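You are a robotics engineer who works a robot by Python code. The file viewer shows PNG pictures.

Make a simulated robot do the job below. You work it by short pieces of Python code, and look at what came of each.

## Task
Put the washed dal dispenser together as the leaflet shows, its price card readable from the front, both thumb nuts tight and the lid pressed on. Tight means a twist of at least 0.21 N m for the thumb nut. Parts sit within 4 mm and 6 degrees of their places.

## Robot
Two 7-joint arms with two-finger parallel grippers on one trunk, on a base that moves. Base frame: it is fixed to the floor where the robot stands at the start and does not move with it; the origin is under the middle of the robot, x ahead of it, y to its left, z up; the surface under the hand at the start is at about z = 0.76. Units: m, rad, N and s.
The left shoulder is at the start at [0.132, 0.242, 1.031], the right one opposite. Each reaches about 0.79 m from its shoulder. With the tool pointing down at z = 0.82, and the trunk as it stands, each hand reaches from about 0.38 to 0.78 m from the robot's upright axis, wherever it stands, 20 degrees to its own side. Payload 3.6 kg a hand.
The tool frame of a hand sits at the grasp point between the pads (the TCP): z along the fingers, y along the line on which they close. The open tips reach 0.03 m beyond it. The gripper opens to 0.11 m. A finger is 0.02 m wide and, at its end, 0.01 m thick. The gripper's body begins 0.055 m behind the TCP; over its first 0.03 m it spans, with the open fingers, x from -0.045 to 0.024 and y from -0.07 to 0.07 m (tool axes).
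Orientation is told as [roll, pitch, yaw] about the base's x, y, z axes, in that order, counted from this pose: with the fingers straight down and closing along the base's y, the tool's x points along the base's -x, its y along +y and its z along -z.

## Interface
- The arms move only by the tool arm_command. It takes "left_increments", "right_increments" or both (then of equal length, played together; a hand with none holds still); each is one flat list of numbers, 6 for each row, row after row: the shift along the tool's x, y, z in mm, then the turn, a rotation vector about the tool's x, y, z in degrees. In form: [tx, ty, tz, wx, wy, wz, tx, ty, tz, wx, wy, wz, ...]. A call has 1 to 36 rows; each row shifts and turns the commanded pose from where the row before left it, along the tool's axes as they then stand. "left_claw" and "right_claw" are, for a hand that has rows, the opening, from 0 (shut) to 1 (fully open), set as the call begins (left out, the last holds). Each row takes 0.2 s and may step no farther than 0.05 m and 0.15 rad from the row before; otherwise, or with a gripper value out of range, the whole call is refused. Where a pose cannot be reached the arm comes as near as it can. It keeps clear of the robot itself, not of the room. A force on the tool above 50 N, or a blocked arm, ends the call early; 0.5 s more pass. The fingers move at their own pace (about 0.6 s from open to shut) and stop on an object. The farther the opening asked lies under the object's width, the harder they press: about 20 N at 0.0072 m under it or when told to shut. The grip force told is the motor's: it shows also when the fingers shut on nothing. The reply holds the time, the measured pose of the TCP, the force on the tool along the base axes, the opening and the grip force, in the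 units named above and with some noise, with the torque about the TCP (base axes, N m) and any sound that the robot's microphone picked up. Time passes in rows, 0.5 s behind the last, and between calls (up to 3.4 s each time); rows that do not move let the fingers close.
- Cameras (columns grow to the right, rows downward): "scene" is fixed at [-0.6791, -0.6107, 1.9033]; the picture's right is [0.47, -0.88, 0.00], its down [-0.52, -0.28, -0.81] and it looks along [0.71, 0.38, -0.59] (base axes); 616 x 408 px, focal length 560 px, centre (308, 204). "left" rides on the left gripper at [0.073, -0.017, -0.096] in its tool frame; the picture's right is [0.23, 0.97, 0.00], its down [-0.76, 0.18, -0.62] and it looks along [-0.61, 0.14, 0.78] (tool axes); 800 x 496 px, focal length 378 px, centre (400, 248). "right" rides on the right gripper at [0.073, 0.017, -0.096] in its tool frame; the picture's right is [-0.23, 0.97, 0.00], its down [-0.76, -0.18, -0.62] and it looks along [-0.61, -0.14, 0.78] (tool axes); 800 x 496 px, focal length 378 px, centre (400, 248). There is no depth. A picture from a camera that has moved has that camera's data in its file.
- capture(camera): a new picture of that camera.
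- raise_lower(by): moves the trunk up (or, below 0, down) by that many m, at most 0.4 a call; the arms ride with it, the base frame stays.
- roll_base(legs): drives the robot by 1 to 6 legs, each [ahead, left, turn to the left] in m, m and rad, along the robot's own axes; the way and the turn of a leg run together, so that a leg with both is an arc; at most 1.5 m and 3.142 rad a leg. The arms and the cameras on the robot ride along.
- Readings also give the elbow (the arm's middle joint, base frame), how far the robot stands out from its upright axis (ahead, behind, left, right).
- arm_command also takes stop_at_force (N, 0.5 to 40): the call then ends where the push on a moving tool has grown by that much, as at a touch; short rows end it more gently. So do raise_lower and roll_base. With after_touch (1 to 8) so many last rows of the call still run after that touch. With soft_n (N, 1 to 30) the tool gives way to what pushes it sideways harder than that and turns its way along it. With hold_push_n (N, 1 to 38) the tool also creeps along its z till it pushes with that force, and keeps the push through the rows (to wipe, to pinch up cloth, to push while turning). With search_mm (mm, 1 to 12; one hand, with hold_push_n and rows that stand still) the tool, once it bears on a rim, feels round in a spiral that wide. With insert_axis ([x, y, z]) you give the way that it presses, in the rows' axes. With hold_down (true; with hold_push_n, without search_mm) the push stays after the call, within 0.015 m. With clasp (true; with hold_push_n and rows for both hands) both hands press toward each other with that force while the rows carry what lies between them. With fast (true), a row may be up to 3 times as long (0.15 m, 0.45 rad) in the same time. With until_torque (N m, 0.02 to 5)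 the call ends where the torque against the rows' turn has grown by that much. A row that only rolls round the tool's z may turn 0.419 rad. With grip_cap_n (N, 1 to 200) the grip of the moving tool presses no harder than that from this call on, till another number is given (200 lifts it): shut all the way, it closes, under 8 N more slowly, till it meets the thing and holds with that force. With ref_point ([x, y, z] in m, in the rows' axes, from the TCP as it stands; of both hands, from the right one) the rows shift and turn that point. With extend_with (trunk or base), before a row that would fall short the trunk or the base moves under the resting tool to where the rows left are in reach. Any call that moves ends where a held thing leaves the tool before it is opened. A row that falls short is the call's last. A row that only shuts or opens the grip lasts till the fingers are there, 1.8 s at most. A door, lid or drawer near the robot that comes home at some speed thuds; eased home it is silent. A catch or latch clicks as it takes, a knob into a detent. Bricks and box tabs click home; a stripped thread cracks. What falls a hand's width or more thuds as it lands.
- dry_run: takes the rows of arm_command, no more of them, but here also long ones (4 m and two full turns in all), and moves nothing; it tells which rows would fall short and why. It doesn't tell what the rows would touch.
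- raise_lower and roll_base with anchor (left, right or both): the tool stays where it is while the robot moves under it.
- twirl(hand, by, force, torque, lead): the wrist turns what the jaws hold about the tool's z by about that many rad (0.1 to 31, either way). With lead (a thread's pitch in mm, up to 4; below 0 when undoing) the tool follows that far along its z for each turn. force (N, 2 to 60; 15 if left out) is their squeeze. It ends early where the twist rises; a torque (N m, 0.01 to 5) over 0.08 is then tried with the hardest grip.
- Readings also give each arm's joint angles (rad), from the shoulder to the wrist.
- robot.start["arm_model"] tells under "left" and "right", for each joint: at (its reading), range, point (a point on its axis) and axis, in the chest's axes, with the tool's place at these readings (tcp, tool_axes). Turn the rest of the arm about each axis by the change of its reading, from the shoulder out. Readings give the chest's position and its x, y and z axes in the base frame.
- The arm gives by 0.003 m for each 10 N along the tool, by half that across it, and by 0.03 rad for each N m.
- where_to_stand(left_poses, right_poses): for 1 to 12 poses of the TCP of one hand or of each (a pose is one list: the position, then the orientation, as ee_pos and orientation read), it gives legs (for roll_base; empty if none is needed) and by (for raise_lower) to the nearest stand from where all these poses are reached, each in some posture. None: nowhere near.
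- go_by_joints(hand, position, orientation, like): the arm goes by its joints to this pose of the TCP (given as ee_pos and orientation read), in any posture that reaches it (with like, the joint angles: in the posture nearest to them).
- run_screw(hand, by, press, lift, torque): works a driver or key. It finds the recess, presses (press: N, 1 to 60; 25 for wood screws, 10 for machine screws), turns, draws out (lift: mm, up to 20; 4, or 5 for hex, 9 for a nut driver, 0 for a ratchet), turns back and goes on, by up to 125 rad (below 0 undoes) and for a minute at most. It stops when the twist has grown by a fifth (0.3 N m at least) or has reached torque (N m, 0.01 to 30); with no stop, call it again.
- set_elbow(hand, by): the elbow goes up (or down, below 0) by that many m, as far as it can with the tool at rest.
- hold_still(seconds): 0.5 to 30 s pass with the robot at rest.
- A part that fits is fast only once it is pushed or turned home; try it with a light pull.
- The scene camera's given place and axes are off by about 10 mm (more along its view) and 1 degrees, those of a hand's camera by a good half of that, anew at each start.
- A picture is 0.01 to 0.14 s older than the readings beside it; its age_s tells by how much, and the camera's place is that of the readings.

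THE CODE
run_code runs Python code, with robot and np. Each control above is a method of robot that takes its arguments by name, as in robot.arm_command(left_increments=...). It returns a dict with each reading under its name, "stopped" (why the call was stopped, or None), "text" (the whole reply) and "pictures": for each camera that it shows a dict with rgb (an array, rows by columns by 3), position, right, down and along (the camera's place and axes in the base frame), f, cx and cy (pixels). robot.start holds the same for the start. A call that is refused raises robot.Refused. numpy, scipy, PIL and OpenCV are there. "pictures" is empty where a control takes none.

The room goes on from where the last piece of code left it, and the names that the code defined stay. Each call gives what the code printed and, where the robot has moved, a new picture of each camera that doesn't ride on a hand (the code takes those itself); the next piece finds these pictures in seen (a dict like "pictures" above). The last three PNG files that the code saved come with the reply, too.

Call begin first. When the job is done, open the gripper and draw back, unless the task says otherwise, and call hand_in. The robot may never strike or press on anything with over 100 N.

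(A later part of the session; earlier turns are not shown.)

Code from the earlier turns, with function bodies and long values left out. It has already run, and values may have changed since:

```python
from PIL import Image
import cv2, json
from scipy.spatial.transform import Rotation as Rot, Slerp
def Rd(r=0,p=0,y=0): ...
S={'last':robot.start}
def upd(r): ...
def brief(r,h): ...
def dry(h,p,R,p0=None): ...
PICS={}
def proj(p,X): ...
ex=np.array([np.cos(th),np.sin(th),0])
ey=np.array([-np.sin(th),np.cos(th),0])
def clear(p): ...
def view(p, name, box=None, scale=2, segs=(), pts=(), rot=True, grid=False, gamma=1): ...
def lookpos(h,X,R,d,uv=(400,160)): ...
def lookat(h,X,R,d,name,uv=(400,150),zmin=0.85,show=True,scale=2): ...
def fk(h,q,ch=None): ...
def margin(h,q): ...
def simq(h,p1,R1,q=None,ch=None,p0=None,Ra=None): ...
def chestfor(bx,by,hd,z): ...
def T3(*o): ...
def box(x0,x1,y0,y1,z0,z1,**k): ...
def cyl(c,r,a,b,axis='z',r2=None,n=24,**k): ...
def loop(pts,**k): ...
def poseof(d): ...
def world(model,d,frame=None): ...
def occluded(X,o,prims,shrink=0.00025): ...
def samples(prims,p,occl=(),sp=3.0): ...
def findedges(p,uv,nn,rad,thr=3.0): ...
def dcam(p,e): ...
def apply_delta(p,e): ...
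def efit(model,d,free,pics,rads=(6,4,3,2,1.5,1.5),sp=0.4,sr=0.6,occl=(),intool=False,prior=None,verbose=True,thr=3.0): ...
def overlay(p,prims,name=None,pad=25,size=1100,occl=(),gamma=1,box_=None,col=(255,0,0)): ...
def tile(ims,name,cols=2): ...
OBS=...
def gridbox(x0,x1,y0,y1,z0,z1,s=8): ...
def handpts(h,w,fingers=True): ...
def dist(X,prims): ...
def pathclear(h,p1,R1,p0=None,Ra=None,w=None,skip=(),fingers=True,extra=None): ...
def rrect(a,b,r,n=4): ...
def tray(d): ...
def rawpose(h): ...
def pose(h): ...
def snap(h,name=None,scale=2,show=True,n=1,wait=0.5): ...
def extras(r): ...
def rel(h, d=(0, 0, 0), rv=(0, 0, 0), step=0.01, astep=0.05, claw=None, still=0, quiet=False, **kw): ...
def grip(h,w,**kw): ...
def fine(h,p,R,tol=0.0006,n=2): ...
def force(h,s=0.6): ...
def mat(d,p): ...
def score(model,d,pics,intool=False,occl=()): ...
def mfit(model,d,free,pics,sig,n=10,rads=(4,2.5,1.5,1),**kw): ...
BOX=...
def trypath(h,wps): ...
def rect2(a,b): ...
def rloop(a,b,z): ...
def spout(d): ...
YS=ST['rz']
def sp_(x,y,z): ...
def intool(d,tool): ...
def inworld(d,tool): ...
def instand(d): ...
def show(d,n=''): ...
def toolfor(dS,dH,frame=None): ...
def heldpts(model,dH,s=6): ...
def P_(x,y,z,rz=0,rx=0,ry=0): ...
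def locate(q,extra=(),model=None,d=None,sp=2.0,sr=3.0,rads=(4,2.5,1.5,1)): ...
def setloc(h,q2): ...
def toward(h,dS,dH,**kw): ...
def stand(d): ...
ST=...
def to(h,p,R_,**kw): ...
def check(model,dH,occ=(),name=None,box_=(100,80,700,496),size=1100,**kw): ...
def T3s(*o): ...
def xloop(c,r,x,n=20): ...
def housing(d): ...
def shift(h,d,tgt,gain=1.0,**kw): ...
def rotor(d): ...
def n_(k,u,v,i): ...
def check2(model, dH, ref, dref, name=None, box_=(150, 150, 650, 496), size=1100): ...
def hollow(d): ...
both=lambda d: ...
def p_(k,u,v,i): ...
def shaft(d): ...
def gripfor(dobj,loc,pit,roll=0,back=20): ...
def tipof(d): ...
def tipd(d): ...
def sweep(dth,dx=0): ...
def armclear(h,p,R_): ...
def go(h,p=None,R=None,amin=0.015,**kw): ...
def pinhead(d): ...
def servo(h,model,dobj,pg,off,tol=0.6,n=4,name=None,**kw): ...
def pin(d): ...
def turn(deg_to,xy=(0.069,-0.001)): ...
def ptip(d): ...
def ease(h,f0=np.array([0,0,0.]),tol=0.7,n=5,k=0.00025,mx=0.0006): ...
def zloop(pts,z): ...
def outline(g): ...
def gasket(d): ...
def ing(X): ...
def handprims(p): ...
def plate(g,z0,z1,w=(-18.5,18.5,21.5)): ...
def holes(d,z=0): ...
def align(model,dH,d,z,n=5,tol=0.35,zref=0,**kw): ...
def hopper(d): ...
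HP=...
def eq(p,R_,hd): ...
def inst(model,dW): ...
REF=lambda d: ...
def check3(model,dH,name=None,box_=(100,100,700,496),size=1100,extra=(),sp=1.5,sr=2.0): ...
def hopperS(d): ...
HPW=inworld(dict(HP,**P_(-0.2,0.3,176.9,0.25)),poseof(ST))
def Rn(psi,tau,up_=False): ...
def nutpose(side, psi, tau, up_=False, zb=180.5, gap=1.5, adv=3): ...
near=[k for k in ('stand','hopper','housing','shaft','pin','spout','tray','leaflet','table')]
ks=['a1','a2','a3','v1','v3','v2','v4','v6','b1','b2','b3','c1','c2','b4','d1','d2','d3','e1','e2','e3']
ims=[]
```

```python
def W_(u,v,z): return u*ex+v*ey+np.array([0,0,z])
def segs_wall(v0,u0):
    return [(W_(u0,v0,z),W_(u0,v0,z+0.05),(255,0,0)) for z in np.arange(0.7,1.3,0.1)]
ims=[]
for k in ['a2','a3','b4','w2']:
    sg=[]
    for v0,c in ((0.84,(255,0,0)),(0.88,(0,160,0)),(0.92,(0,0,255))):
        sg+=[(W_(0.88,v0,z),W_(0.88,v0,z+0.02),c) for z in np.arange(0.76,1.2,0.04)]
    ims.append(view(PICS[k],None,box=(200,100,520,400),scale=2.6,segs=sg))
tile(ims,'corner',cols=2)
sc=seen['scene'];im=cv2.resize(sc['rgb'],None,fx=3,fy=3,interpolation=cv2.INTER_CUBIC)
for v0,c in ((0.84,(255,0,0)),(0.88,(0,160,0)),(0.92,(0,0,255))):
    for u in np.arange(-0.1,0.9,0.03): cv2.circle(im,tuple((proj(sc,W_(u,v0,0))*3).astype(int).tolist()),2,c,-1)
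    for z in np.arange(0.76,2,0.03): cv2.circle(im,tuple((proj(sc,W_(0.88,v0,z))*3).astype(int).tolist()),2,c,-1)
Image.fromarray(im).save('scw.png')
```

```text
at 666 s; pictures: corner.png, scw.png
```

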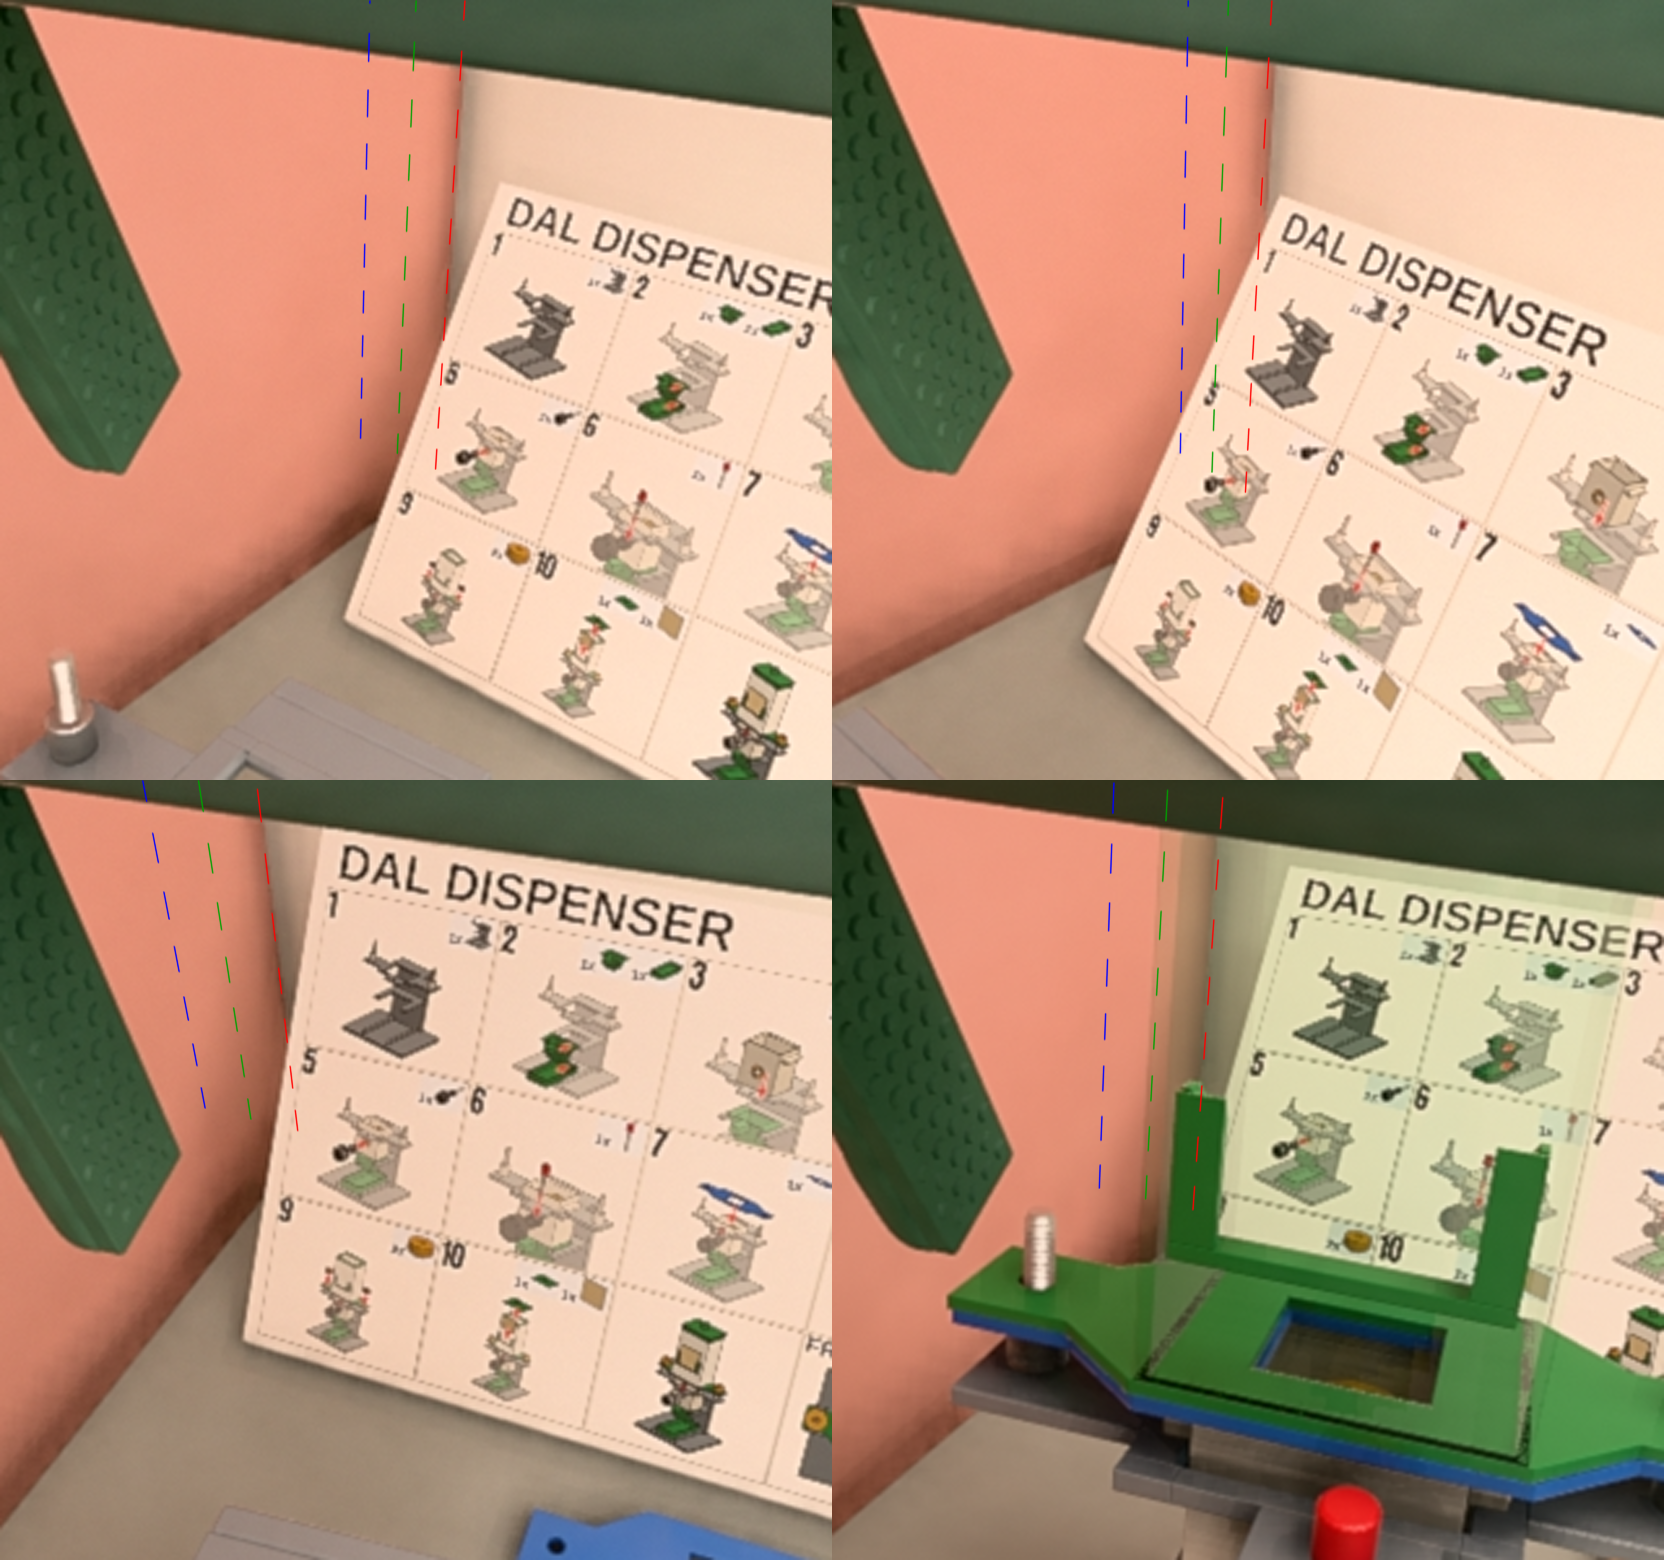

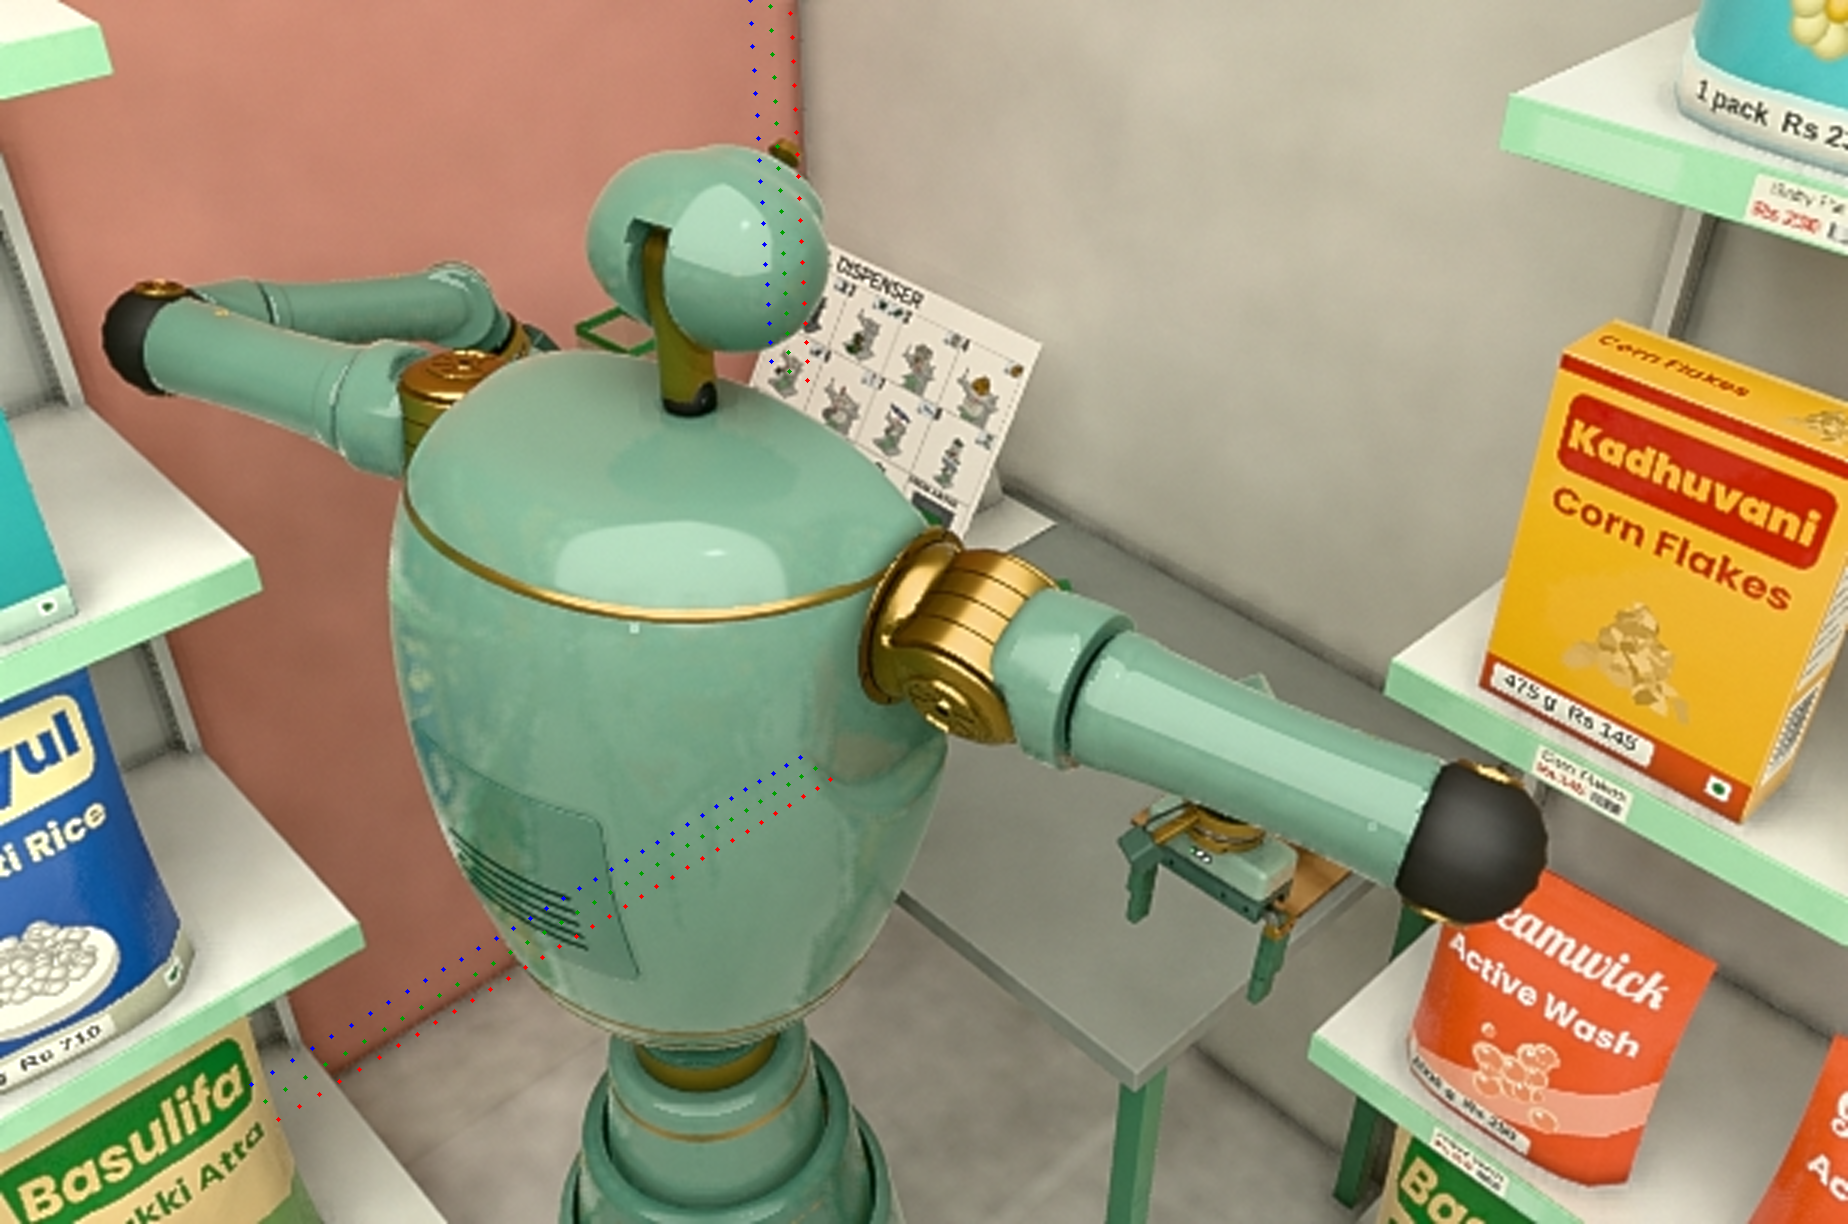

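```python
pr_,Rr_=pose('right');X=pr_+Rr_@[0,0,-0.09]
for yw,pit in ((-110,-40),(-100,-45),(-120,-30),(-120,-45)):
    R_=Rd(0,pit,yw);p,c=lookpos('left',X,R_,0.33,(400,170));print(yw,pit,p.round(3),c.round(3))
    trypath('left',[(sp_(-130,-100,330),Rd(0,-25,YS)),((0.52,0.1,1.08),Rd(0,-25,-60)),(p,R_)])
    print(dry('left',p,R_))
```

```text
-110 -40 [ 0.296 -0.197  1.118] [ 0.318 -0.084  1.141]
[0.463 0.374 1.09 ] ok True min clear 0.132 margin 0.16 elbow [0.139 0.546 1.27 ] [ 1.48  1.83 -1.39  2.36  1.8  -1.35  0.83]
[0.52 0.1  1.08] ok True min clear 0.155 margin 0.13 elbow [0.383 0.441 1.227] [ 1.5   0.95 -1.39  2.16  1.82 -1.48  0.73]
[ 0.296 -0.197  1.118] ok True min clear 0.300 margin 0.25 elbow [0.453 0.175 1.195] [ 1.45  0.03 -1.39  2.03  1.71 -1.34  0.57]
left hand would fall short: row 6, 7, 8, 9 (row 6: joint 4 at its end (1 is at the shoulder); short by 0.041 m and 0.105 rad; another posture of the arm reaches the last pose; with extend_with the robot looks for a place from which the rows are in reach)
-100 -45 [ 0.265 -0.182  1.101] [ 0.268 -0.065  1.114]
[0.463 0.374 1.09 ] ok True min clear 0.132 margin 0.16 elbow [0.139 0.546 1.27 ] [ 1.48  1.83 -1.39  2.36  1.8  -1.35  0.83]
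[0.52 0.1  1.08] ok True min clear 0.155 margin 0.13 elbow [0.383 0.441 1.227] [ 1.5   0.95 -1.39  2.16  1.82 -1.48  0.73]
[ 0.265 -0.182  1.101] ok True min clear 0.298 margin 0.14 elbow [0.448 0.183 1.169] [ 1.37  0.05 -1.46  2.24  1.37 -1.35  0.95]
left hand would fall short: row 5, 6, 7, 8, 9, 10 (row 5: joint 4 at its end (1 is at the shoulder); short by 0.018 m and 0.035 rad; the last pose is in reach with the trunk moved by 0.1 m; with extend_with the robot looks for a place from which the rows are in reach)
-120 -30 [ 0.315 -0.227  1.148] [ 0.354 -0.124  1.191]
[0.463 0.374 1.09 ] ok True min clear 0.132 margin 0.16 elbow [0.139 0.546 1.27 ] [ 1.48  1.83 -1.39  2.36  1.8  -1.35  0.83]
[0.52 0.1  1.08] ok True min clear 0.155 margin 0.13 elbow [0.383 0.441 1.227] [ 1.5   0.95 -1.39  2.16  1.82 -1.48  0.73]
[ 0.315 -0.227  1.148] ok True min clear 0.304 margin 0.27 elbow [0.445 0.124 1.244] [ 1.6  -0.14 -1.34  1.72  2.06 -1.54  0.33]
left hand would fall short: row 6, 7, 8 (row 6: joint 4 at its end (1 is at the shoulder); short by 0.017 m and 0.035 rad; another posture of the arm reaches the last pose; with extend_with the robot looks for a place from which the rows are in reach)
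-120 -45 [ 0.331 -0.2    1.101] [ 0.373 -0.091  1.114]
[0.463 0.374 1.09 ] ok True min clear 0.132 margin 0.16 elbow [0.139 0.546 1.27 ] [ 1.48  1.83 -1.39  2.36  1.8  -1.35  0.83]
[0.52 0.1  1.08] ok True min clear 0.155 margin 0.13 elbow [0.383 0.441 1.227] [ 1.5   0.95 -1.39  2.16  1.82 -1.48  0.73]
[ 0.331 -0.2    1.101] ok True min clear 0.300 margin 0.31 elbow [0.447 0.192 1.161] [ 1.34  0.08 -1.34  1.88  1.87 -1.29  0.09]
left hand would fall short: row 7, 8 (row 7: joint 4 at its end (1 is at the shoulder); short by 0.012 m and 0.035 rad; another posture of the arm reaches the last pose; with extend_with the robot looks for a place from which the rows are in reach)
at 666 s; pictures: scene
```

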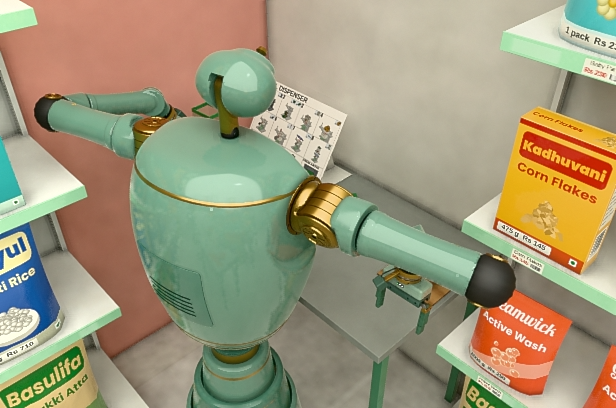

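```python
go('left',sp_(-115,-60,300),Rd(0,-25,YS),quiet=True)
go('left',(0.58,0.15,1.08),Rd(0,-25,-50),quiet=True)
go('left',(0.50,-0.08,1.08),Rd(0,-35,-100),quiet=True)
lookat('left',X,Rd(0,-48,-125),0.34,'rh1',uv=(400,170),scale=2)
```

```text
left t 678.2 pos [0.3539, -0.1979, 1.0929] rpy [  -0.3  -47.9 -124.6] F [0.1, 0.3, -0.1] T [0.01, 0.0, 0.01] w 0.1099 gf 0.0 stopped: None
   elbow [0.4488 0.2016 1.1589] 0.421 q [1.335, 0.11, -1.34, 1.777, 2.016, -1.257, -0.164]
at 679 s; pictures: scene, rh1.png
```

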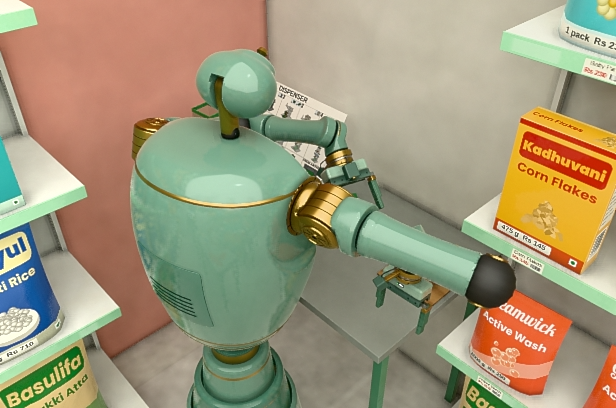

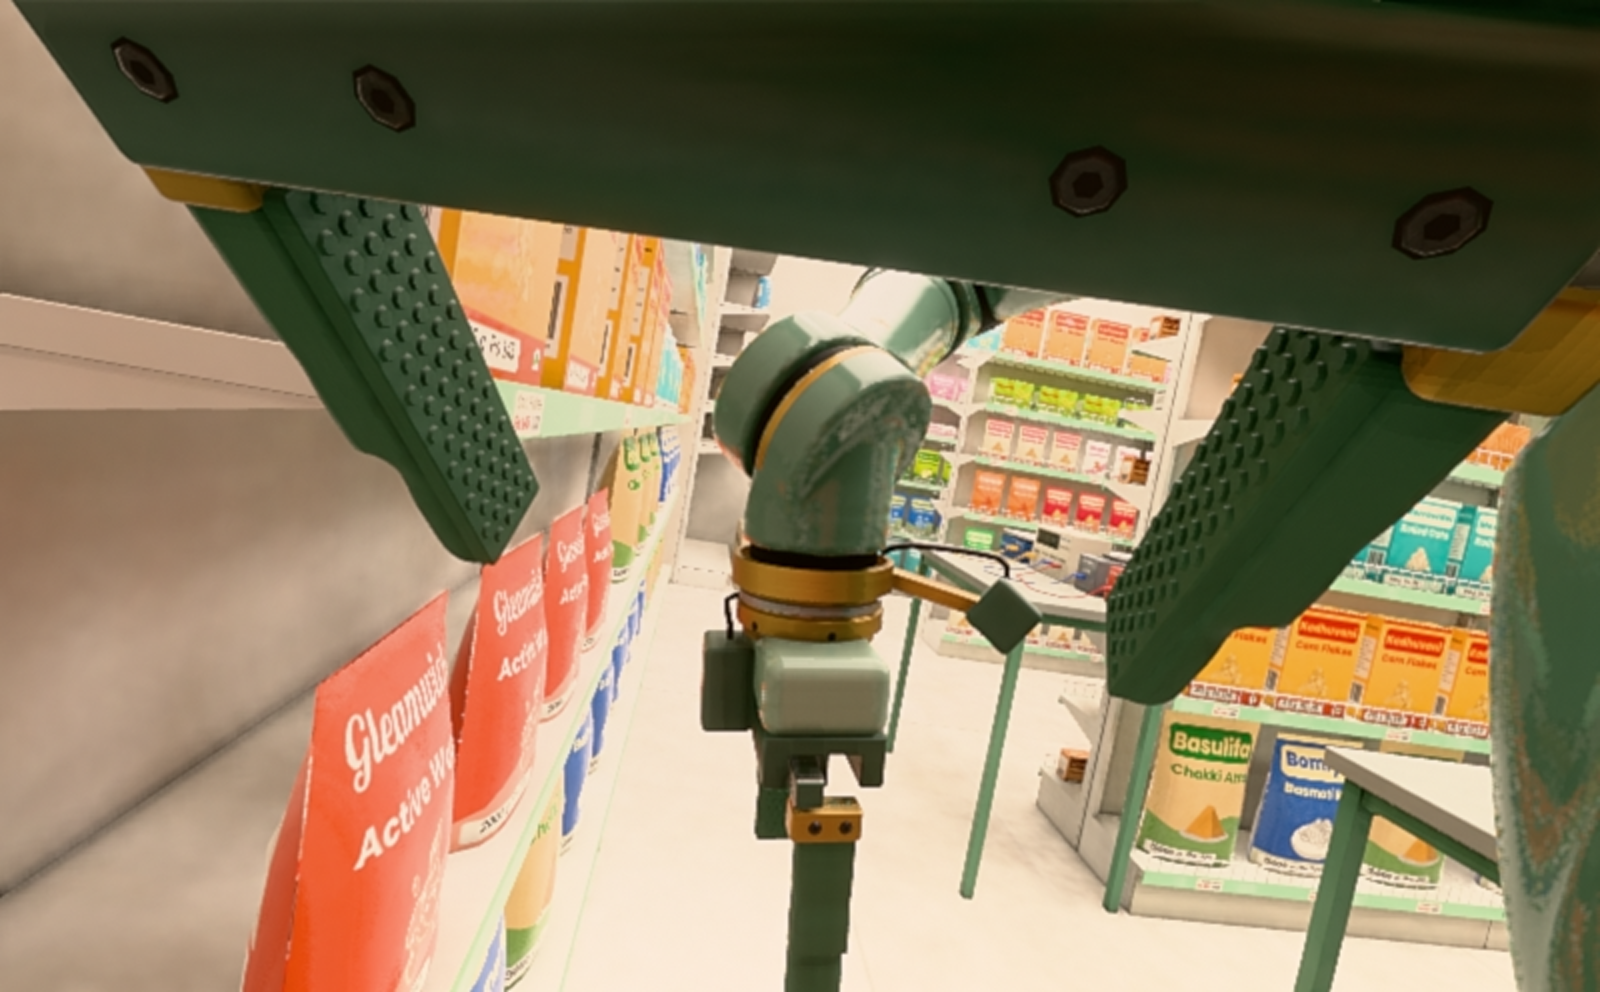

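```python
RP={}
RP['rh1']=pose('right')
def rollR(deg,claw=None):
    n=int(np.ceil(abs(deg)/10));kw={} if claw is None else dict(right_claw=claw)
    r=upd(robot.arm_command(right_increments=[0,0,0,0,0,deg/n]*n+[0]*6,stop_at_force=5,**kw));brief(r,'right');print(r['right_joint angles']);assert not r['stopped']
print(robot.dry_run(right_increments=[0,0,0,0,0,90.])['text'])
print(robot.dry_run(right_increments=[0,0,0,0,0,-90.])['text'])
```

```text
every row is in reach
every row is in reach
at 679 s; pictures: scene
```

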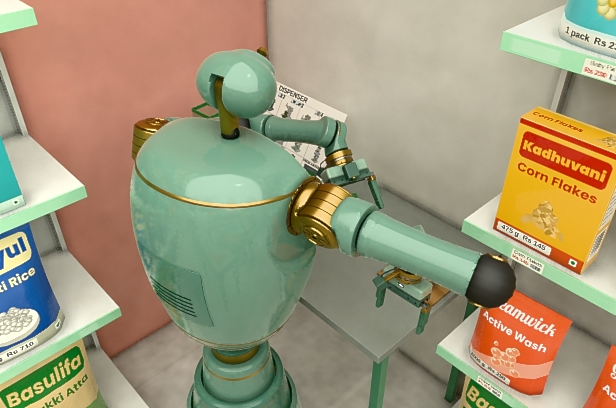

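```python
p_r,R_r,pts,axs=fk('right',S['last']['right_joint angles']);sg=np.sign(axs[6]@R_r[:,2]);print(sg)
R_=Rd(0,-42,-125);p,c=lookpos('left',pr_+Rr_@[0,0,-0.07],R_,0.34,(400,190));go('left',p,R_,quiet=True)
ims=[]
for i,dg in enumerate([0,90,90,90]):
    rollR(sg*dg if dg else 0.01,claw=0.3)
    snap('left','rh%d'%(i+2),show=False,n=2);RP['rh%d'%(i+2)]=pose('right')
```

```text
1.0
right t 681.2 pos [0.2375, -0.3744, 0.9179] rpy [ -0.2   6.4 -17. ] F [0.0, -0.3, -0.3] T [0.01, 0.03, -0.03] w 0.033 gf 0.0 stopped: None
[0.452, 1.58, -1.038, 2.454, -2.423, 1.424, -2.423]
right t 684.2 pos [0.2375, -0.3732, 0.9172] rpy [  -6.1   -0.3 -107.3] F [-0.3, -0.3, 0.2] T [-0.01, -0.01, 0.03] w 0.033 gf 0.0 stopped: None
[0.429, 1.58, -1.018, 2.454, -2.429, 1.424, -0.846]
right t 687.3 pos [0.237, -0.3731, 0.9175] rpy [  0.4  -6.1 162.5] F [0.1, 0.4, -0.4] T [-0.01, 0.0, 0.02] w 0.033 gf 0.1 stopped: None
[0.412, 1.581, -1.0, 2.456, -2.428, 1.422, 0.728]
right t 690.3 pos [0.2384, -0.3746, 0.9184] rpy [ 6.4  0.1 72.7] F [-0.5, 0.0, 0.5] T [0.03, -0.01, 0.01] w 0.033 gf 0.1 stopped: None
[0.396, 1.583, -0.983, 2.454, -2.421, 1.419, 2.293]
at 691 s; pictures: scene
```

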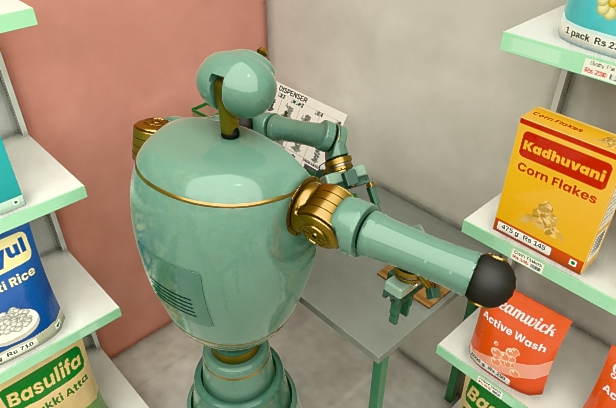

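```python
def hand(d):
    w=d['w']/2;o=[box(-24,24,-d['by'],d['by'],-75,-55),box(-25,25,-d['by2'],d['by2'],-108,-75),box(-45,-25,-d['bw'],d['bw'],-112,-75),cyl((0,0),32,-140,-108)]
    for s in(1,-1): o+=[box(-10,10,s*w,s*(w+10),14,30),box(-10,10,s*w,s*(w+15),-45,14)]
    return o
HD=dict(P_(0,0,0),w=33,by=60,by2=55,bw=20)
ims=[overlay(PICS[k],world(hand,HD,RP[k]),None,size=800,box_=(260,140,560,496)) for k in ['rh2','rh3','rh4','rh5']]
tile(ims,'hand',cols=2)
```

```text
at 691 s; pictures: hand.png
```

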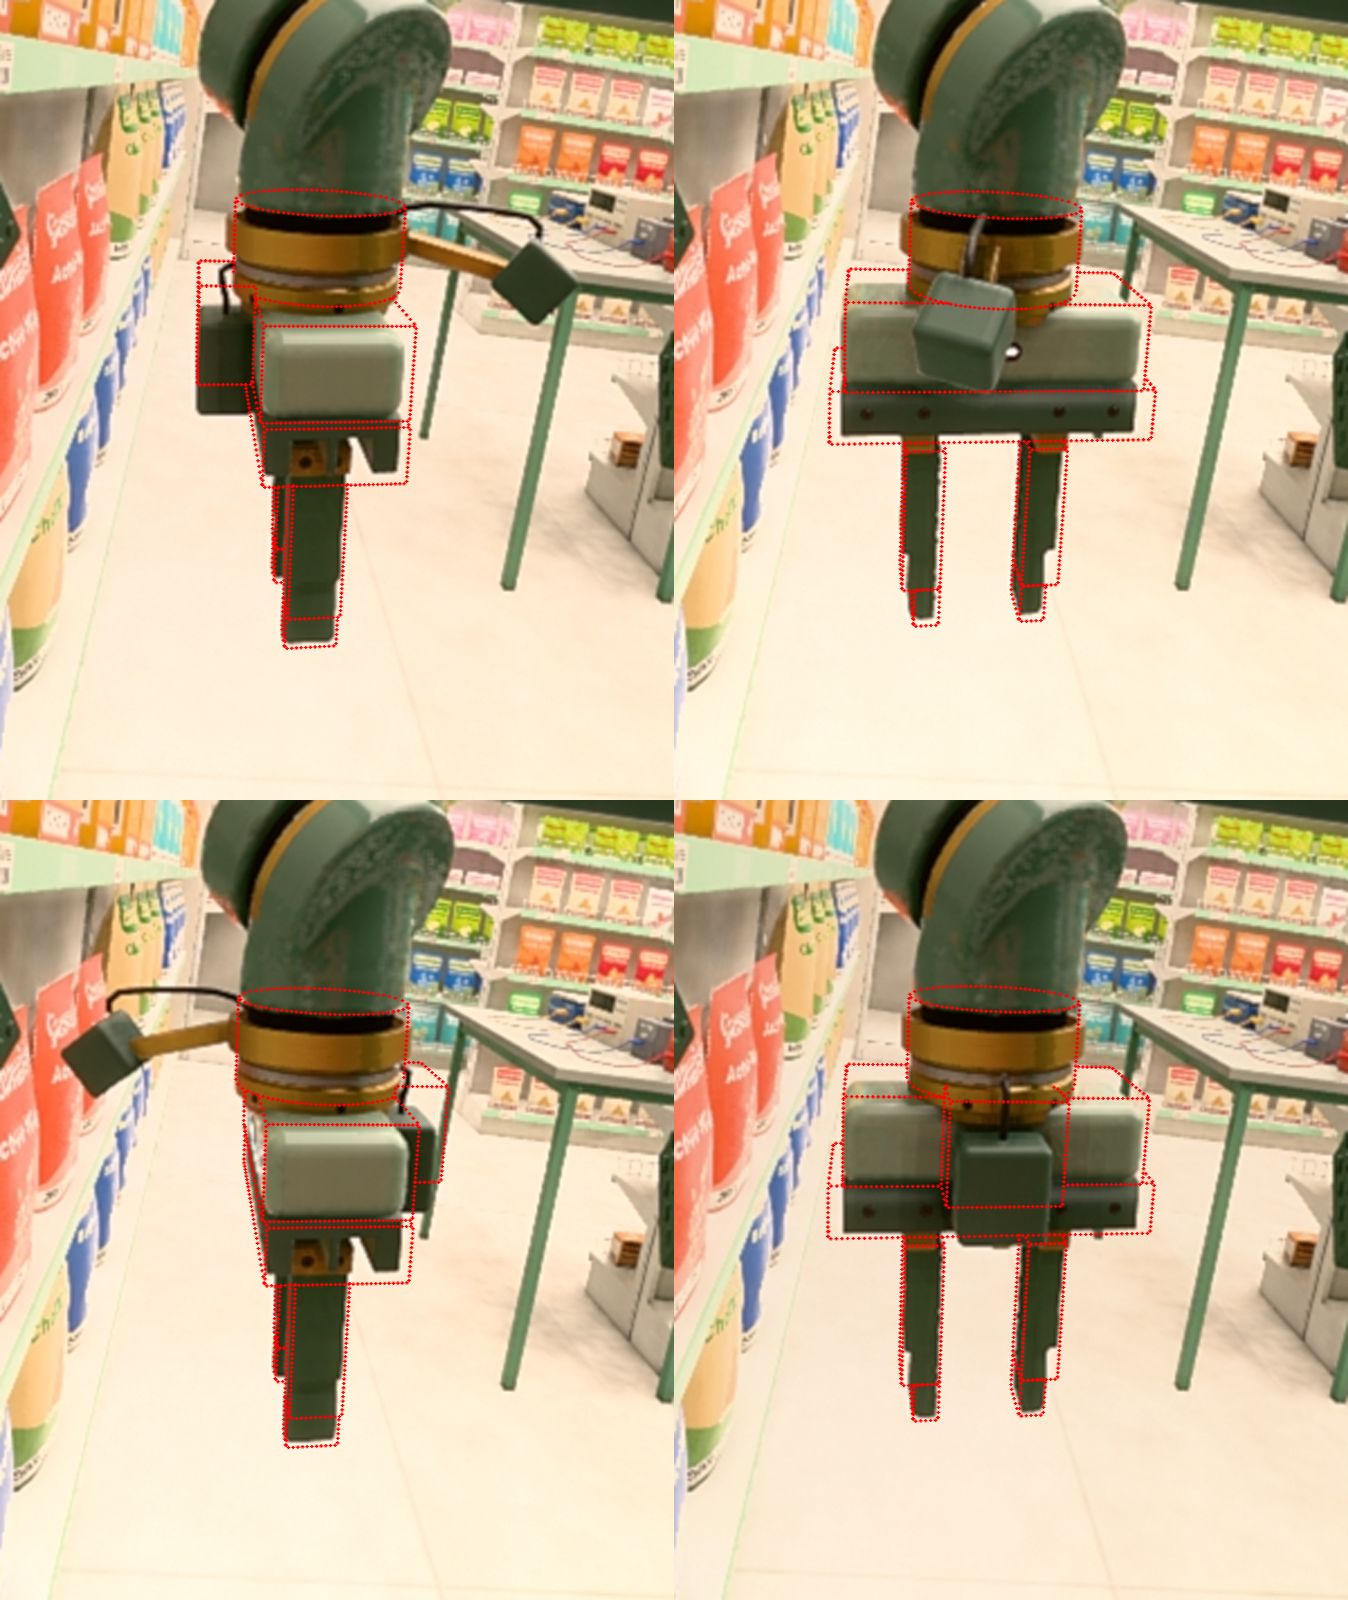

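```python
rollR(-135);rollR(-135,claw=1.0)
handpts_old=handpts
def handpts(h,w,fingers=True):
    w=w*500;sy=-1 if h=='left' else 1;by=max(56,w+16)
    ring=np.array([(36*np.cos(a),36*np.sin(a),z) for a in np.linspace(0,2*np.pi,24,endpoint=False) for z in np.linspace(-175,-104,8)])
    ring2=np.array([(55*np.cos(a),55*np.sin(a),z) for a in np.linspace(0,2*np.pi,24,endpoint=False) for z in np.linspace(-250,-175,6)])
    P_=[gridbox(-24,24,-by,by,-75,-55,6),gridbox(-25,25,-56,56,-105,-75,6),gridbox(-46,-24,-18,18,-100,-61,6),gridbox(62,100,sy*19-19,sy*19+19,-128,-89),gridbox(36,62,sy*12-8,sy*12+8,-140,-108),ring,ring2]
    if fingers:
        for s in(1,-1): P_+=[gridbox(-10,10,s*w,s*(w+10),14,30,5),gridbox(-10,10,s*w,s*(w+16),-55,12,7)]
    return np.vstack(P_)/1000
def nutpose(side,psi,tau,up_=False,zb=180.5,gap=1.5,adv=3):
    R_=Rn(psi,tau,up_);c=np.array([-10 if up_ else 10,0,30])/1000
    f=Rot.from_euler('z',YS+psi,degrees=True).apply([1,0,0])
    return sp_(0,side*86.2,zb+gap)+f*adv/1000-R_@c,R_
def table_(side,up_,tau,adv,psis):
    s=''
    for psi in psis:
        p,R_=nutpose(side,psi,tau,up_,adv=adv)
        Hn=handpts('left',0.04,True);Hn=Hn[Hn[:,2]<0.013];X=p+Hn@R_.T
        m=min(dist(X,OBS[k]).min() for k in near);w=dist(X,OBS['shelves']).min()
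        s+='%4d/%-3d'%(min(m*1000,99),min(w*1000,99))
    print(side,'up' if up_ else 'dn',tau,'adv',adv,s)
ps=range(-150,-14,15);print('               ',''.join('%8d'%p for p in ps))
for tau,adv in ((5,-14),(10,-10),(10,-14),(12,-10),(15,-10),(15,-6),(20,-8)): table_(1,False,tau,adv,ps)
ps=range(15,151,15);print('               ',''.join('%8d'%p for p in ps))
for tau,adv in ((15,-10),(20,-8),(25,-6),(30,-5),(35,-3)): table_(-1,False,tau,adv,ps)
for tau,adv in ((30,-5),(35,-3),(40,-3)): table_(-1,True,tau,adv,ps)
```

```text
right t 694.0 pos [0.2377, -0.3736, 0.9183] rpy [  -4.    -4.8 -151.9] F [0.2, 0.1, 0.1] T [0.0, 0.03, -0.01] w 0.033 gf 0.0 stopped: None
[0.346, 1.58, -0.932, 2.457, -2.431, 1.428, -0.059]
right t 697.2 pos [0.2374, -0.3741, 0.9186] rpy [ -0.2   6.3 -17.1] F [-0.3, -0.7, 0.4] T [0.02, -0.01, -0.02] w 0.11 gf 0.0 stopped: None
[0.302, 1.583, -0.887, 2.452, -2.419, 1.421, -2.423]
                    -150    -135    -120    -105     -90     -75     -60     -45     -30     -15
1 dn 5 adv -14  -13/45   -2/29    3/20    4/20    7/25    4/32    3/45   -2/66  -13/74  -15/80 
1 dn 10 adv -10  -11/40    0/22    7/12    8/12   12/17    8/23    7/38    0/56  -11/67  -14/78 
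1 dn 10 adv -14   -8/38    2/19   10/9    12/8    16/13   12/20   10/35    2/54   -9/65  -13/78 
1 dn 12 adv -10   -9/37    2/18   10/8    11/7    15/12   12/19   10/34    2/50   -9/63  -13/77 
1 dn 15 adv -10   -5/33    5/13   14/2    16/0    16/5    16/12   14/29    5/41   -6/56  -12/74 
1 dn 15 adv -6   -8/36    2/16   11/5    13/4    16/9    13/16   11/32    2/44   -9/58  -13/75 
1 dn 20 adv -8    0/28    9/7    16/-5   16/-8   16/-3   16/2    16/12    9/28    0/47  -11/70 
                      15      30      45      60      75      90     105     120     135     150
-1 dn 15 adv -10  -12/99   -5/99    6/99   15/99   16/99   16/99   16/99   15/99    5/99   -5/99 
-1 dn 20 adv -8  -10/99    0/99   10/99   16/99   16/99   16/99   16/99   16/99   10/99    0/99 
-1 dn 25 adv -6   -7/99    4/99   13/99   16/99   16/99   16/99   16/99   16/99   13/99    4/99 
-1 dn 30 adv -5   -1/99    7/99   14/99   16/99   16/99   16/99   16/99   16/99   14/99    8/99 
-1 dn 35 adv -3    2/99    9/99   14/99   16/99   16/99   16/99   16/99   16/99   14/99    9/99 
-1 up 30 adv -5   -1/99    4/99    4/99    9/99    9/99   13/99   13/99   14/99   14/99    8/99 
-1 up 35 adv -3    2/99    6/99   10/99   12/99   16/99   16/99   16/99   16/99   14/99    9/99 
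-1 up 40 adv -3    7/99   10/99   15/99   15/99   15/99   15/99   15/99   15/99   15/99   10/99
at 697 s; pictures: scene
```

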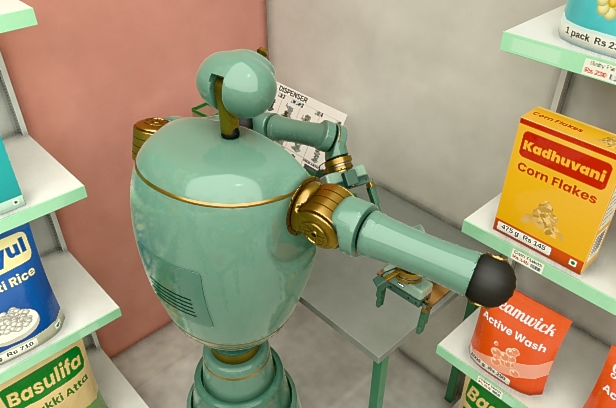

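```python
def wristclear(h,q,ch=None):
    _,_,pts,_=fk(h,q,ch)
    return min(clear(x) for x in np.linspace(pts[3],pts[5],8)),clear(pts[5]),pts
def simswing(side,tau,adv,up_,psis,via,ch=None,q=None):
    q=np.array(S['last']['left_joint angles']) if q is None else q
    for p,R_ in via:
        o=simq('left',np.array(p,float),R_,q,ch);q=o[-1][0]
        if not all(k[1] for k in o): print('  via fails',np.round(p,3))
    for i,psi in enumerate(psis):
        p,R_=nutpose(side,psi,tau,up_,adv=adv)
        for pp in ([p+[0,0,0.04],p] if i==0 else [p]):
            o=simq('left',pp,R_,q,ch);q=o[-1][0]
        a,b,pts=wristclear('left',q,ch)
        print(side,tau,up_,psi,'ok',all(k[1] for k in o),'margin %.2f'%min(margin('left',k[0]) for k in o),'fore %.3f wrist %.3f'%(a,b),'elbow',pts[3].round(3),'wr',pts[5].round(3),q.round(2))
mid=[((0.50,-0.08,1.08),Rd(0,-35,-100)),((0.58,0.15,1.12),Rd(0,-10,-50))]
simswing(1,10,-10,False,[-58,-88,-118],mid+[(sp_(-60,60,390),Rd(0,-5,-70))])
simswing(-1,25,-6,False,[35,50,65,80,95,110,125],mid+[((0.58,0.25,1.05),Rd(0,-15,10))])
simswing(-1,35,-3,True,[45,75,105,135],mid+[((0.58,0.25,1.05),Rd(0,10,-100))])
```

```text
1 10 False -58 ok True margin 0.58 fore 0.112 wrist 0.112 elbow [0.354 0.468 1.214] wr [0.623 0.559 1.16 ] [ 1.42  1.07 -1.51  0.72  2.28 -1.64 -1.03]
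1 10 False -88 ok True margin 0.39 fore 0.105 wrist 0.105 elbow [0.387 0.432 1.207] wr [0.643 0.56  1.16 ] [ 1.43  0.91 -1.46  0.43  2.3  -1.82 -1.59]
1 10 False -118 ok False margin 0.06 fore 0.113 wrist 0.113 elbow [0.421 0.385 1.213] wr [0.656 0.547 1.163] [ 1.43  0.71 -0.96  0.09  1.79 -1.95 -2.19]
-1 25 False 35 ok True margin 0.54 fore 0.221 wrist 0.372 elbow [0.304 0.506 1.24 ] wr [0.509 0.323 1.146] [ 1.62  1.27 -1.88  1.95  1.34 -1.33  1.74]
-1 25 False 50 ok True margin 0.57 fore 0.239 wrist 0.388 elbow [0.324 0.494 1.24 ] wr [0.52  0.303 1.146] [ 1.63  1.2  -1.89  1.92  1.4  -1.49  2.08]
-1 25 False 65 ok True margin 0.60 fore 0.258 wrist 0.399 elbow [0.344 0.479 1.242] wr [0.536 0.286 1.146] [ 1.64  1.12 -1.9   1.87  1.51 -1.63  2.39]
-1 25 False 80 ok True margin 0.34 fore 0.278 wrist 0.404 elbow [0.362 0.464 1.244] wr [0.556 0.273 1.146] [ 1.66  1.04 -1.92  1.79  1.63 -1.74  2.66]
-1 25 False 95 ok True margin 0.10 fore 0.295 wrist 0.404 elbow [0.378 0.449 1.247] wr [0.578 0.267 1.146] [ 1.68  0.97 -1.94  1.69  1.77 -1.82  2.9 ]
-1 25 False 110 ok False margin 0.00 fore 0.321 wrist 0.384 elbow [0.404 0.412 1.298] wr [0.602 0.266 1.146] [ 1.94  0.8  -2.36  1.57  1.98 -1.6   3.  ]
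-1 25 False 125 ok False margin 0.00 fore 0.351 wrist 0.359 elbow [0.421 0.375 1.324] wr [0.627 0.263 1.153] [ 2.03  0.65 -2.57  1.45  2.23 -1.46  3.  ]
-1 35 True 45 ok True margin 0.45 fore 0.207 wrist 0.407 elbow [0.306 0.502 1.212] wr [0.489 0.293 1.128] [ 1.34  1.24 -1.62  2.03  1.13 -1.55 -1.02]
-1 35 True 75 ok True margin 0.50 fore 0.253 wrist 0.434 elbow [0.355 0.465 1.203] wr [0.534 0.25  1.128] [ 1.39  1.05 -1.63  1.87  1.47 -1.99 -0.39]
-1 35 True 105 ok True margin 0.63 fore 0.298 wrist 0.381 elbow [0.393 0.426 1.207] wr [0.594 0.234 1.128] [ 1.46  0.88 -1.69  1.59  1.85 -2.23  0.11]
-1 35 True 135 ok True margin 0.55 fore 0.329 wrist 0.329 elbow [0.417 0.392 1.216] wr [0.655 0.251 1.128] [ 1.53  0.75 -1.77  1.26  2.19 -2.31  0.46]
at 697 s; pictures: none, as the robot has not moved
```

```python
for hd,z in ((-7.2,1.19),(-7.2,1.15),(-15,1.19),(-15,1.22)):
    print('--',hd,z);ch=chestfor(0.066,0.002,hd,z)
    q0=np.array([1.62,1.173,-1.323,1.328,2.286,-2.201,0.81])
    simswing(1,10,-10,False,[-58,-88,-118],[(sp_(-60,60,390),Rd(0,-5,-70))],ch,q0)
# stored nut pictures
ims=[]
for k in ['q1','q2','f2','v3','v2']:
    for X in ((0.5426,-0.2949,0.780),(0.5218,-0.3892,0.780)):
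        uv=np.array([800,496])-proj(PICS[k],np.array(X));u,v=np.clip(uv,[40,40],[760,456]).astype(int)
        ims.append(view(PICS[k],None,(u-40,v-40,u+40,v+40),scale=4.5))
tile(ims,'nuts',cols=5)
```

```text
-- -7.2 1.19
1 10 False -58 ok True margin 0.72 fore 0.112 wrist 0.112 elbow [0.344 0.485 1.141] wr [0.623 0.559 1.16 ] [ 1.29  1.13 -0.93  0.91  2.11 -2.01 -0.74]
1 10 False -88 ok True margin 0.68 fore 0.105 wrist 0.105 elbow [0.371 0.463 1.142] wr [0.643 0.56  1.16 ] [ 1.35  1.02 -0.9   0.73  2.1  -2.18 -1.25]
1 10 False -118 ok True margin 0.55 fore 0.108 wrist 0.108 elbow [0.393 0.442 1.147] wr [0.661 0.551 1.16 ] [ 1.41  0.92 -0.89  0.58  2.02 -2.29 -1.76]
-- -7.2 1.15
  via fails [0.57  0.512 1.15 ]
1 10 False -58 ok True margin 0.55 fore 0.112 wrist 0.112 elbow [0.341 0.5   1.135] wr [0.623 0.559 1.16 ] [ 1.59  1.24 -1.26  1.02  2.28 -2.01 -0.69]
1 10 False -88 ok True margin 0.55 fore 0.105 wrist 0.105 elbow [0.365 0.483 1.132] wr [0.643 0.56  1.16 ] [ 1.59  1.15 -1.22  0.87  2.32 -2.18 -1.17]
1 10 False -118 ok True margin 0.54 fore 0.108 wrist 0.108 elbow [0.385 0.467 1.131] wr [0.661 0.551 1.16 ] [ 1.6   1.06 -1.18  0.77  2.3  -2.32 -1.63]
-- -15 1.19
1 10 False -58 ok True margin 0.57 fore 0.112 wrist 0.112 elbow [0.342 0.494 1.173] wr [0.623 0.559 1.16 ] [ 1.4   1.43 -1.29  1.04  2.28 -1.81 -0.83]
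1 10 False -88 ok True margin 0.55 fore 0.105 wrist 0.105 elbow [0.365 0.479 1.168] wr [0.643 0.56  1.16 ] [ 1.41  1.33 -1.26  0.9   2.31 -1.98 -1.31]
1 10 False -118 ok True margin 0.55 fore 0.108 wrist 0.108 elbow [0.384 0.465 1.164] wr [0.661 0.551 1.16 ] [ 1.43  1.26 -1.23  0.81  2.29 -2.12 -1.77]
-- -15 1.22
1 10 False -58 ok True margin 0.59 fore 0.112 wrist 0.112 elbow [0.345 0.487 1.193] wr [0.623 0.559 1.16 ] [ 1.31  1.36 -1.31  0.96  2.26 -1.72 -0.91]
1 10 False -88 ok True margin 0.58 fore 0.105 wrist 0.105 elbow [0.369 0.47  1.186] wr [0.643 0.56  1.16 ] [ 1.33  1.26 -1.27  0.79  2.28 -1.9  -1.4 ]
1 10 False -118 ok True margin 0.59 fore 0.108 wrist 0.108 elbow [0.39  0.452 1.182] wr [0.661 0.551 1.16 ] [ 1.35  1.17 -1.24  0.68  2.23 -2.03 -1.88]
at 697 s; pictures: nuts.png
```

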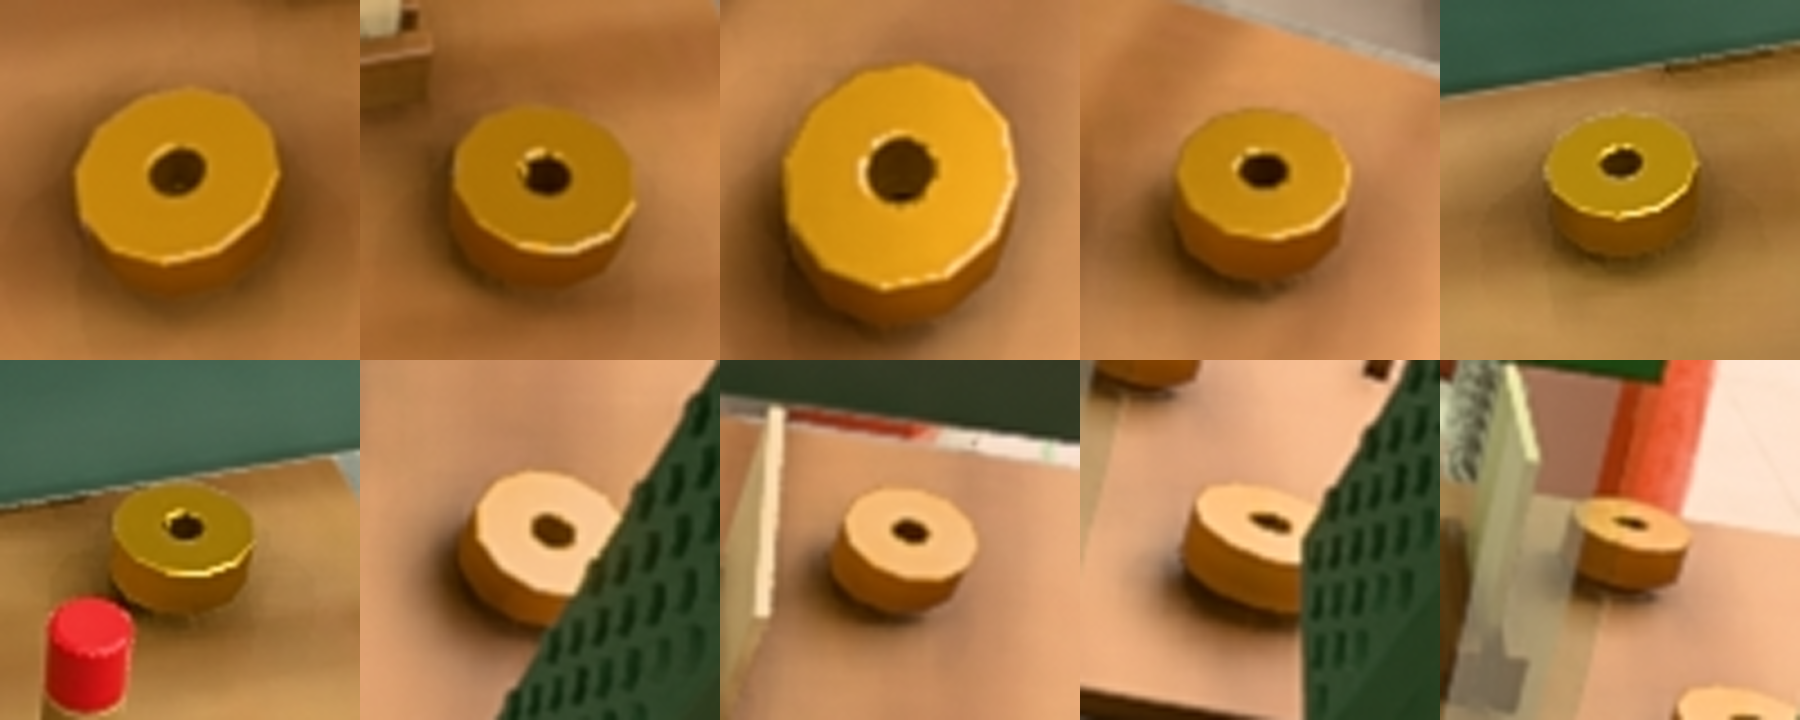

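```python
go('left',(0.50,-0.08,1.10),Rd(0,-30,-100),quiet=True)
go('left',(0.56,0.20,1.08),Rd(0,-10,-20),quiet=True)
turn(-48)
NA=np.array([0.5426,-0.2949,0.780]);NB=np.array([0.5218,-0.3892,0.780])
for yw,pit,dd in ((-60,-10,0.2),(-60,-35,0.2),(-30,-35,0.2),(-100,-35,0.2)):
    R_=Rd(0,pit,yw);p,c=lookpos('left',NA,R_,dd,(400,190));m=pathclear('left',p,R_,p,R_);k=min(m,key=lambda k:m[k][0])
    print(yw,pit,p.round(3),k,m[k],round(armclear('left',p,R_),3),dry('left',p,R_)[:60])
```

```text
{'left': (np.float64(0.242), np.float64(0.235), np.float64(0.092)), 'right': (np.float64(0.152), np.float64(0.117), np.float64(0.096))}
[0.0685, 0.0001, -0.841] None [ 0.5696 -0.1714  1.0788] (array([0.5965, 0.1403, 1.2792]), np.float64(0.3488427829631364)) (array([-0.2957, -0.4252,  1.2413]), np.float64(0.6760802785830696))
-60 -10 [ 0.52  -0.264  0.858] tube (17.9, [-5.0, -65.0, 30.0]) 0.156 every row is in reach
-60 -35 [ 0.505 -0.239  0.835] tube (27.6, [-10.0, -65.0, 30.0]) 0.232 every row is in reach
-30 -35 [ 0.482 -0.265  0.835] tube (-0.9, [0.0, -55.0, 30.0]) 0.163 every row is in reach
-100 -35 [ 0.55  -0.228  0.835] board (36.2, [10.0, 55.0, 30.0]) 0.223 every row is in reach
at 706 s; pictures: scene
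```

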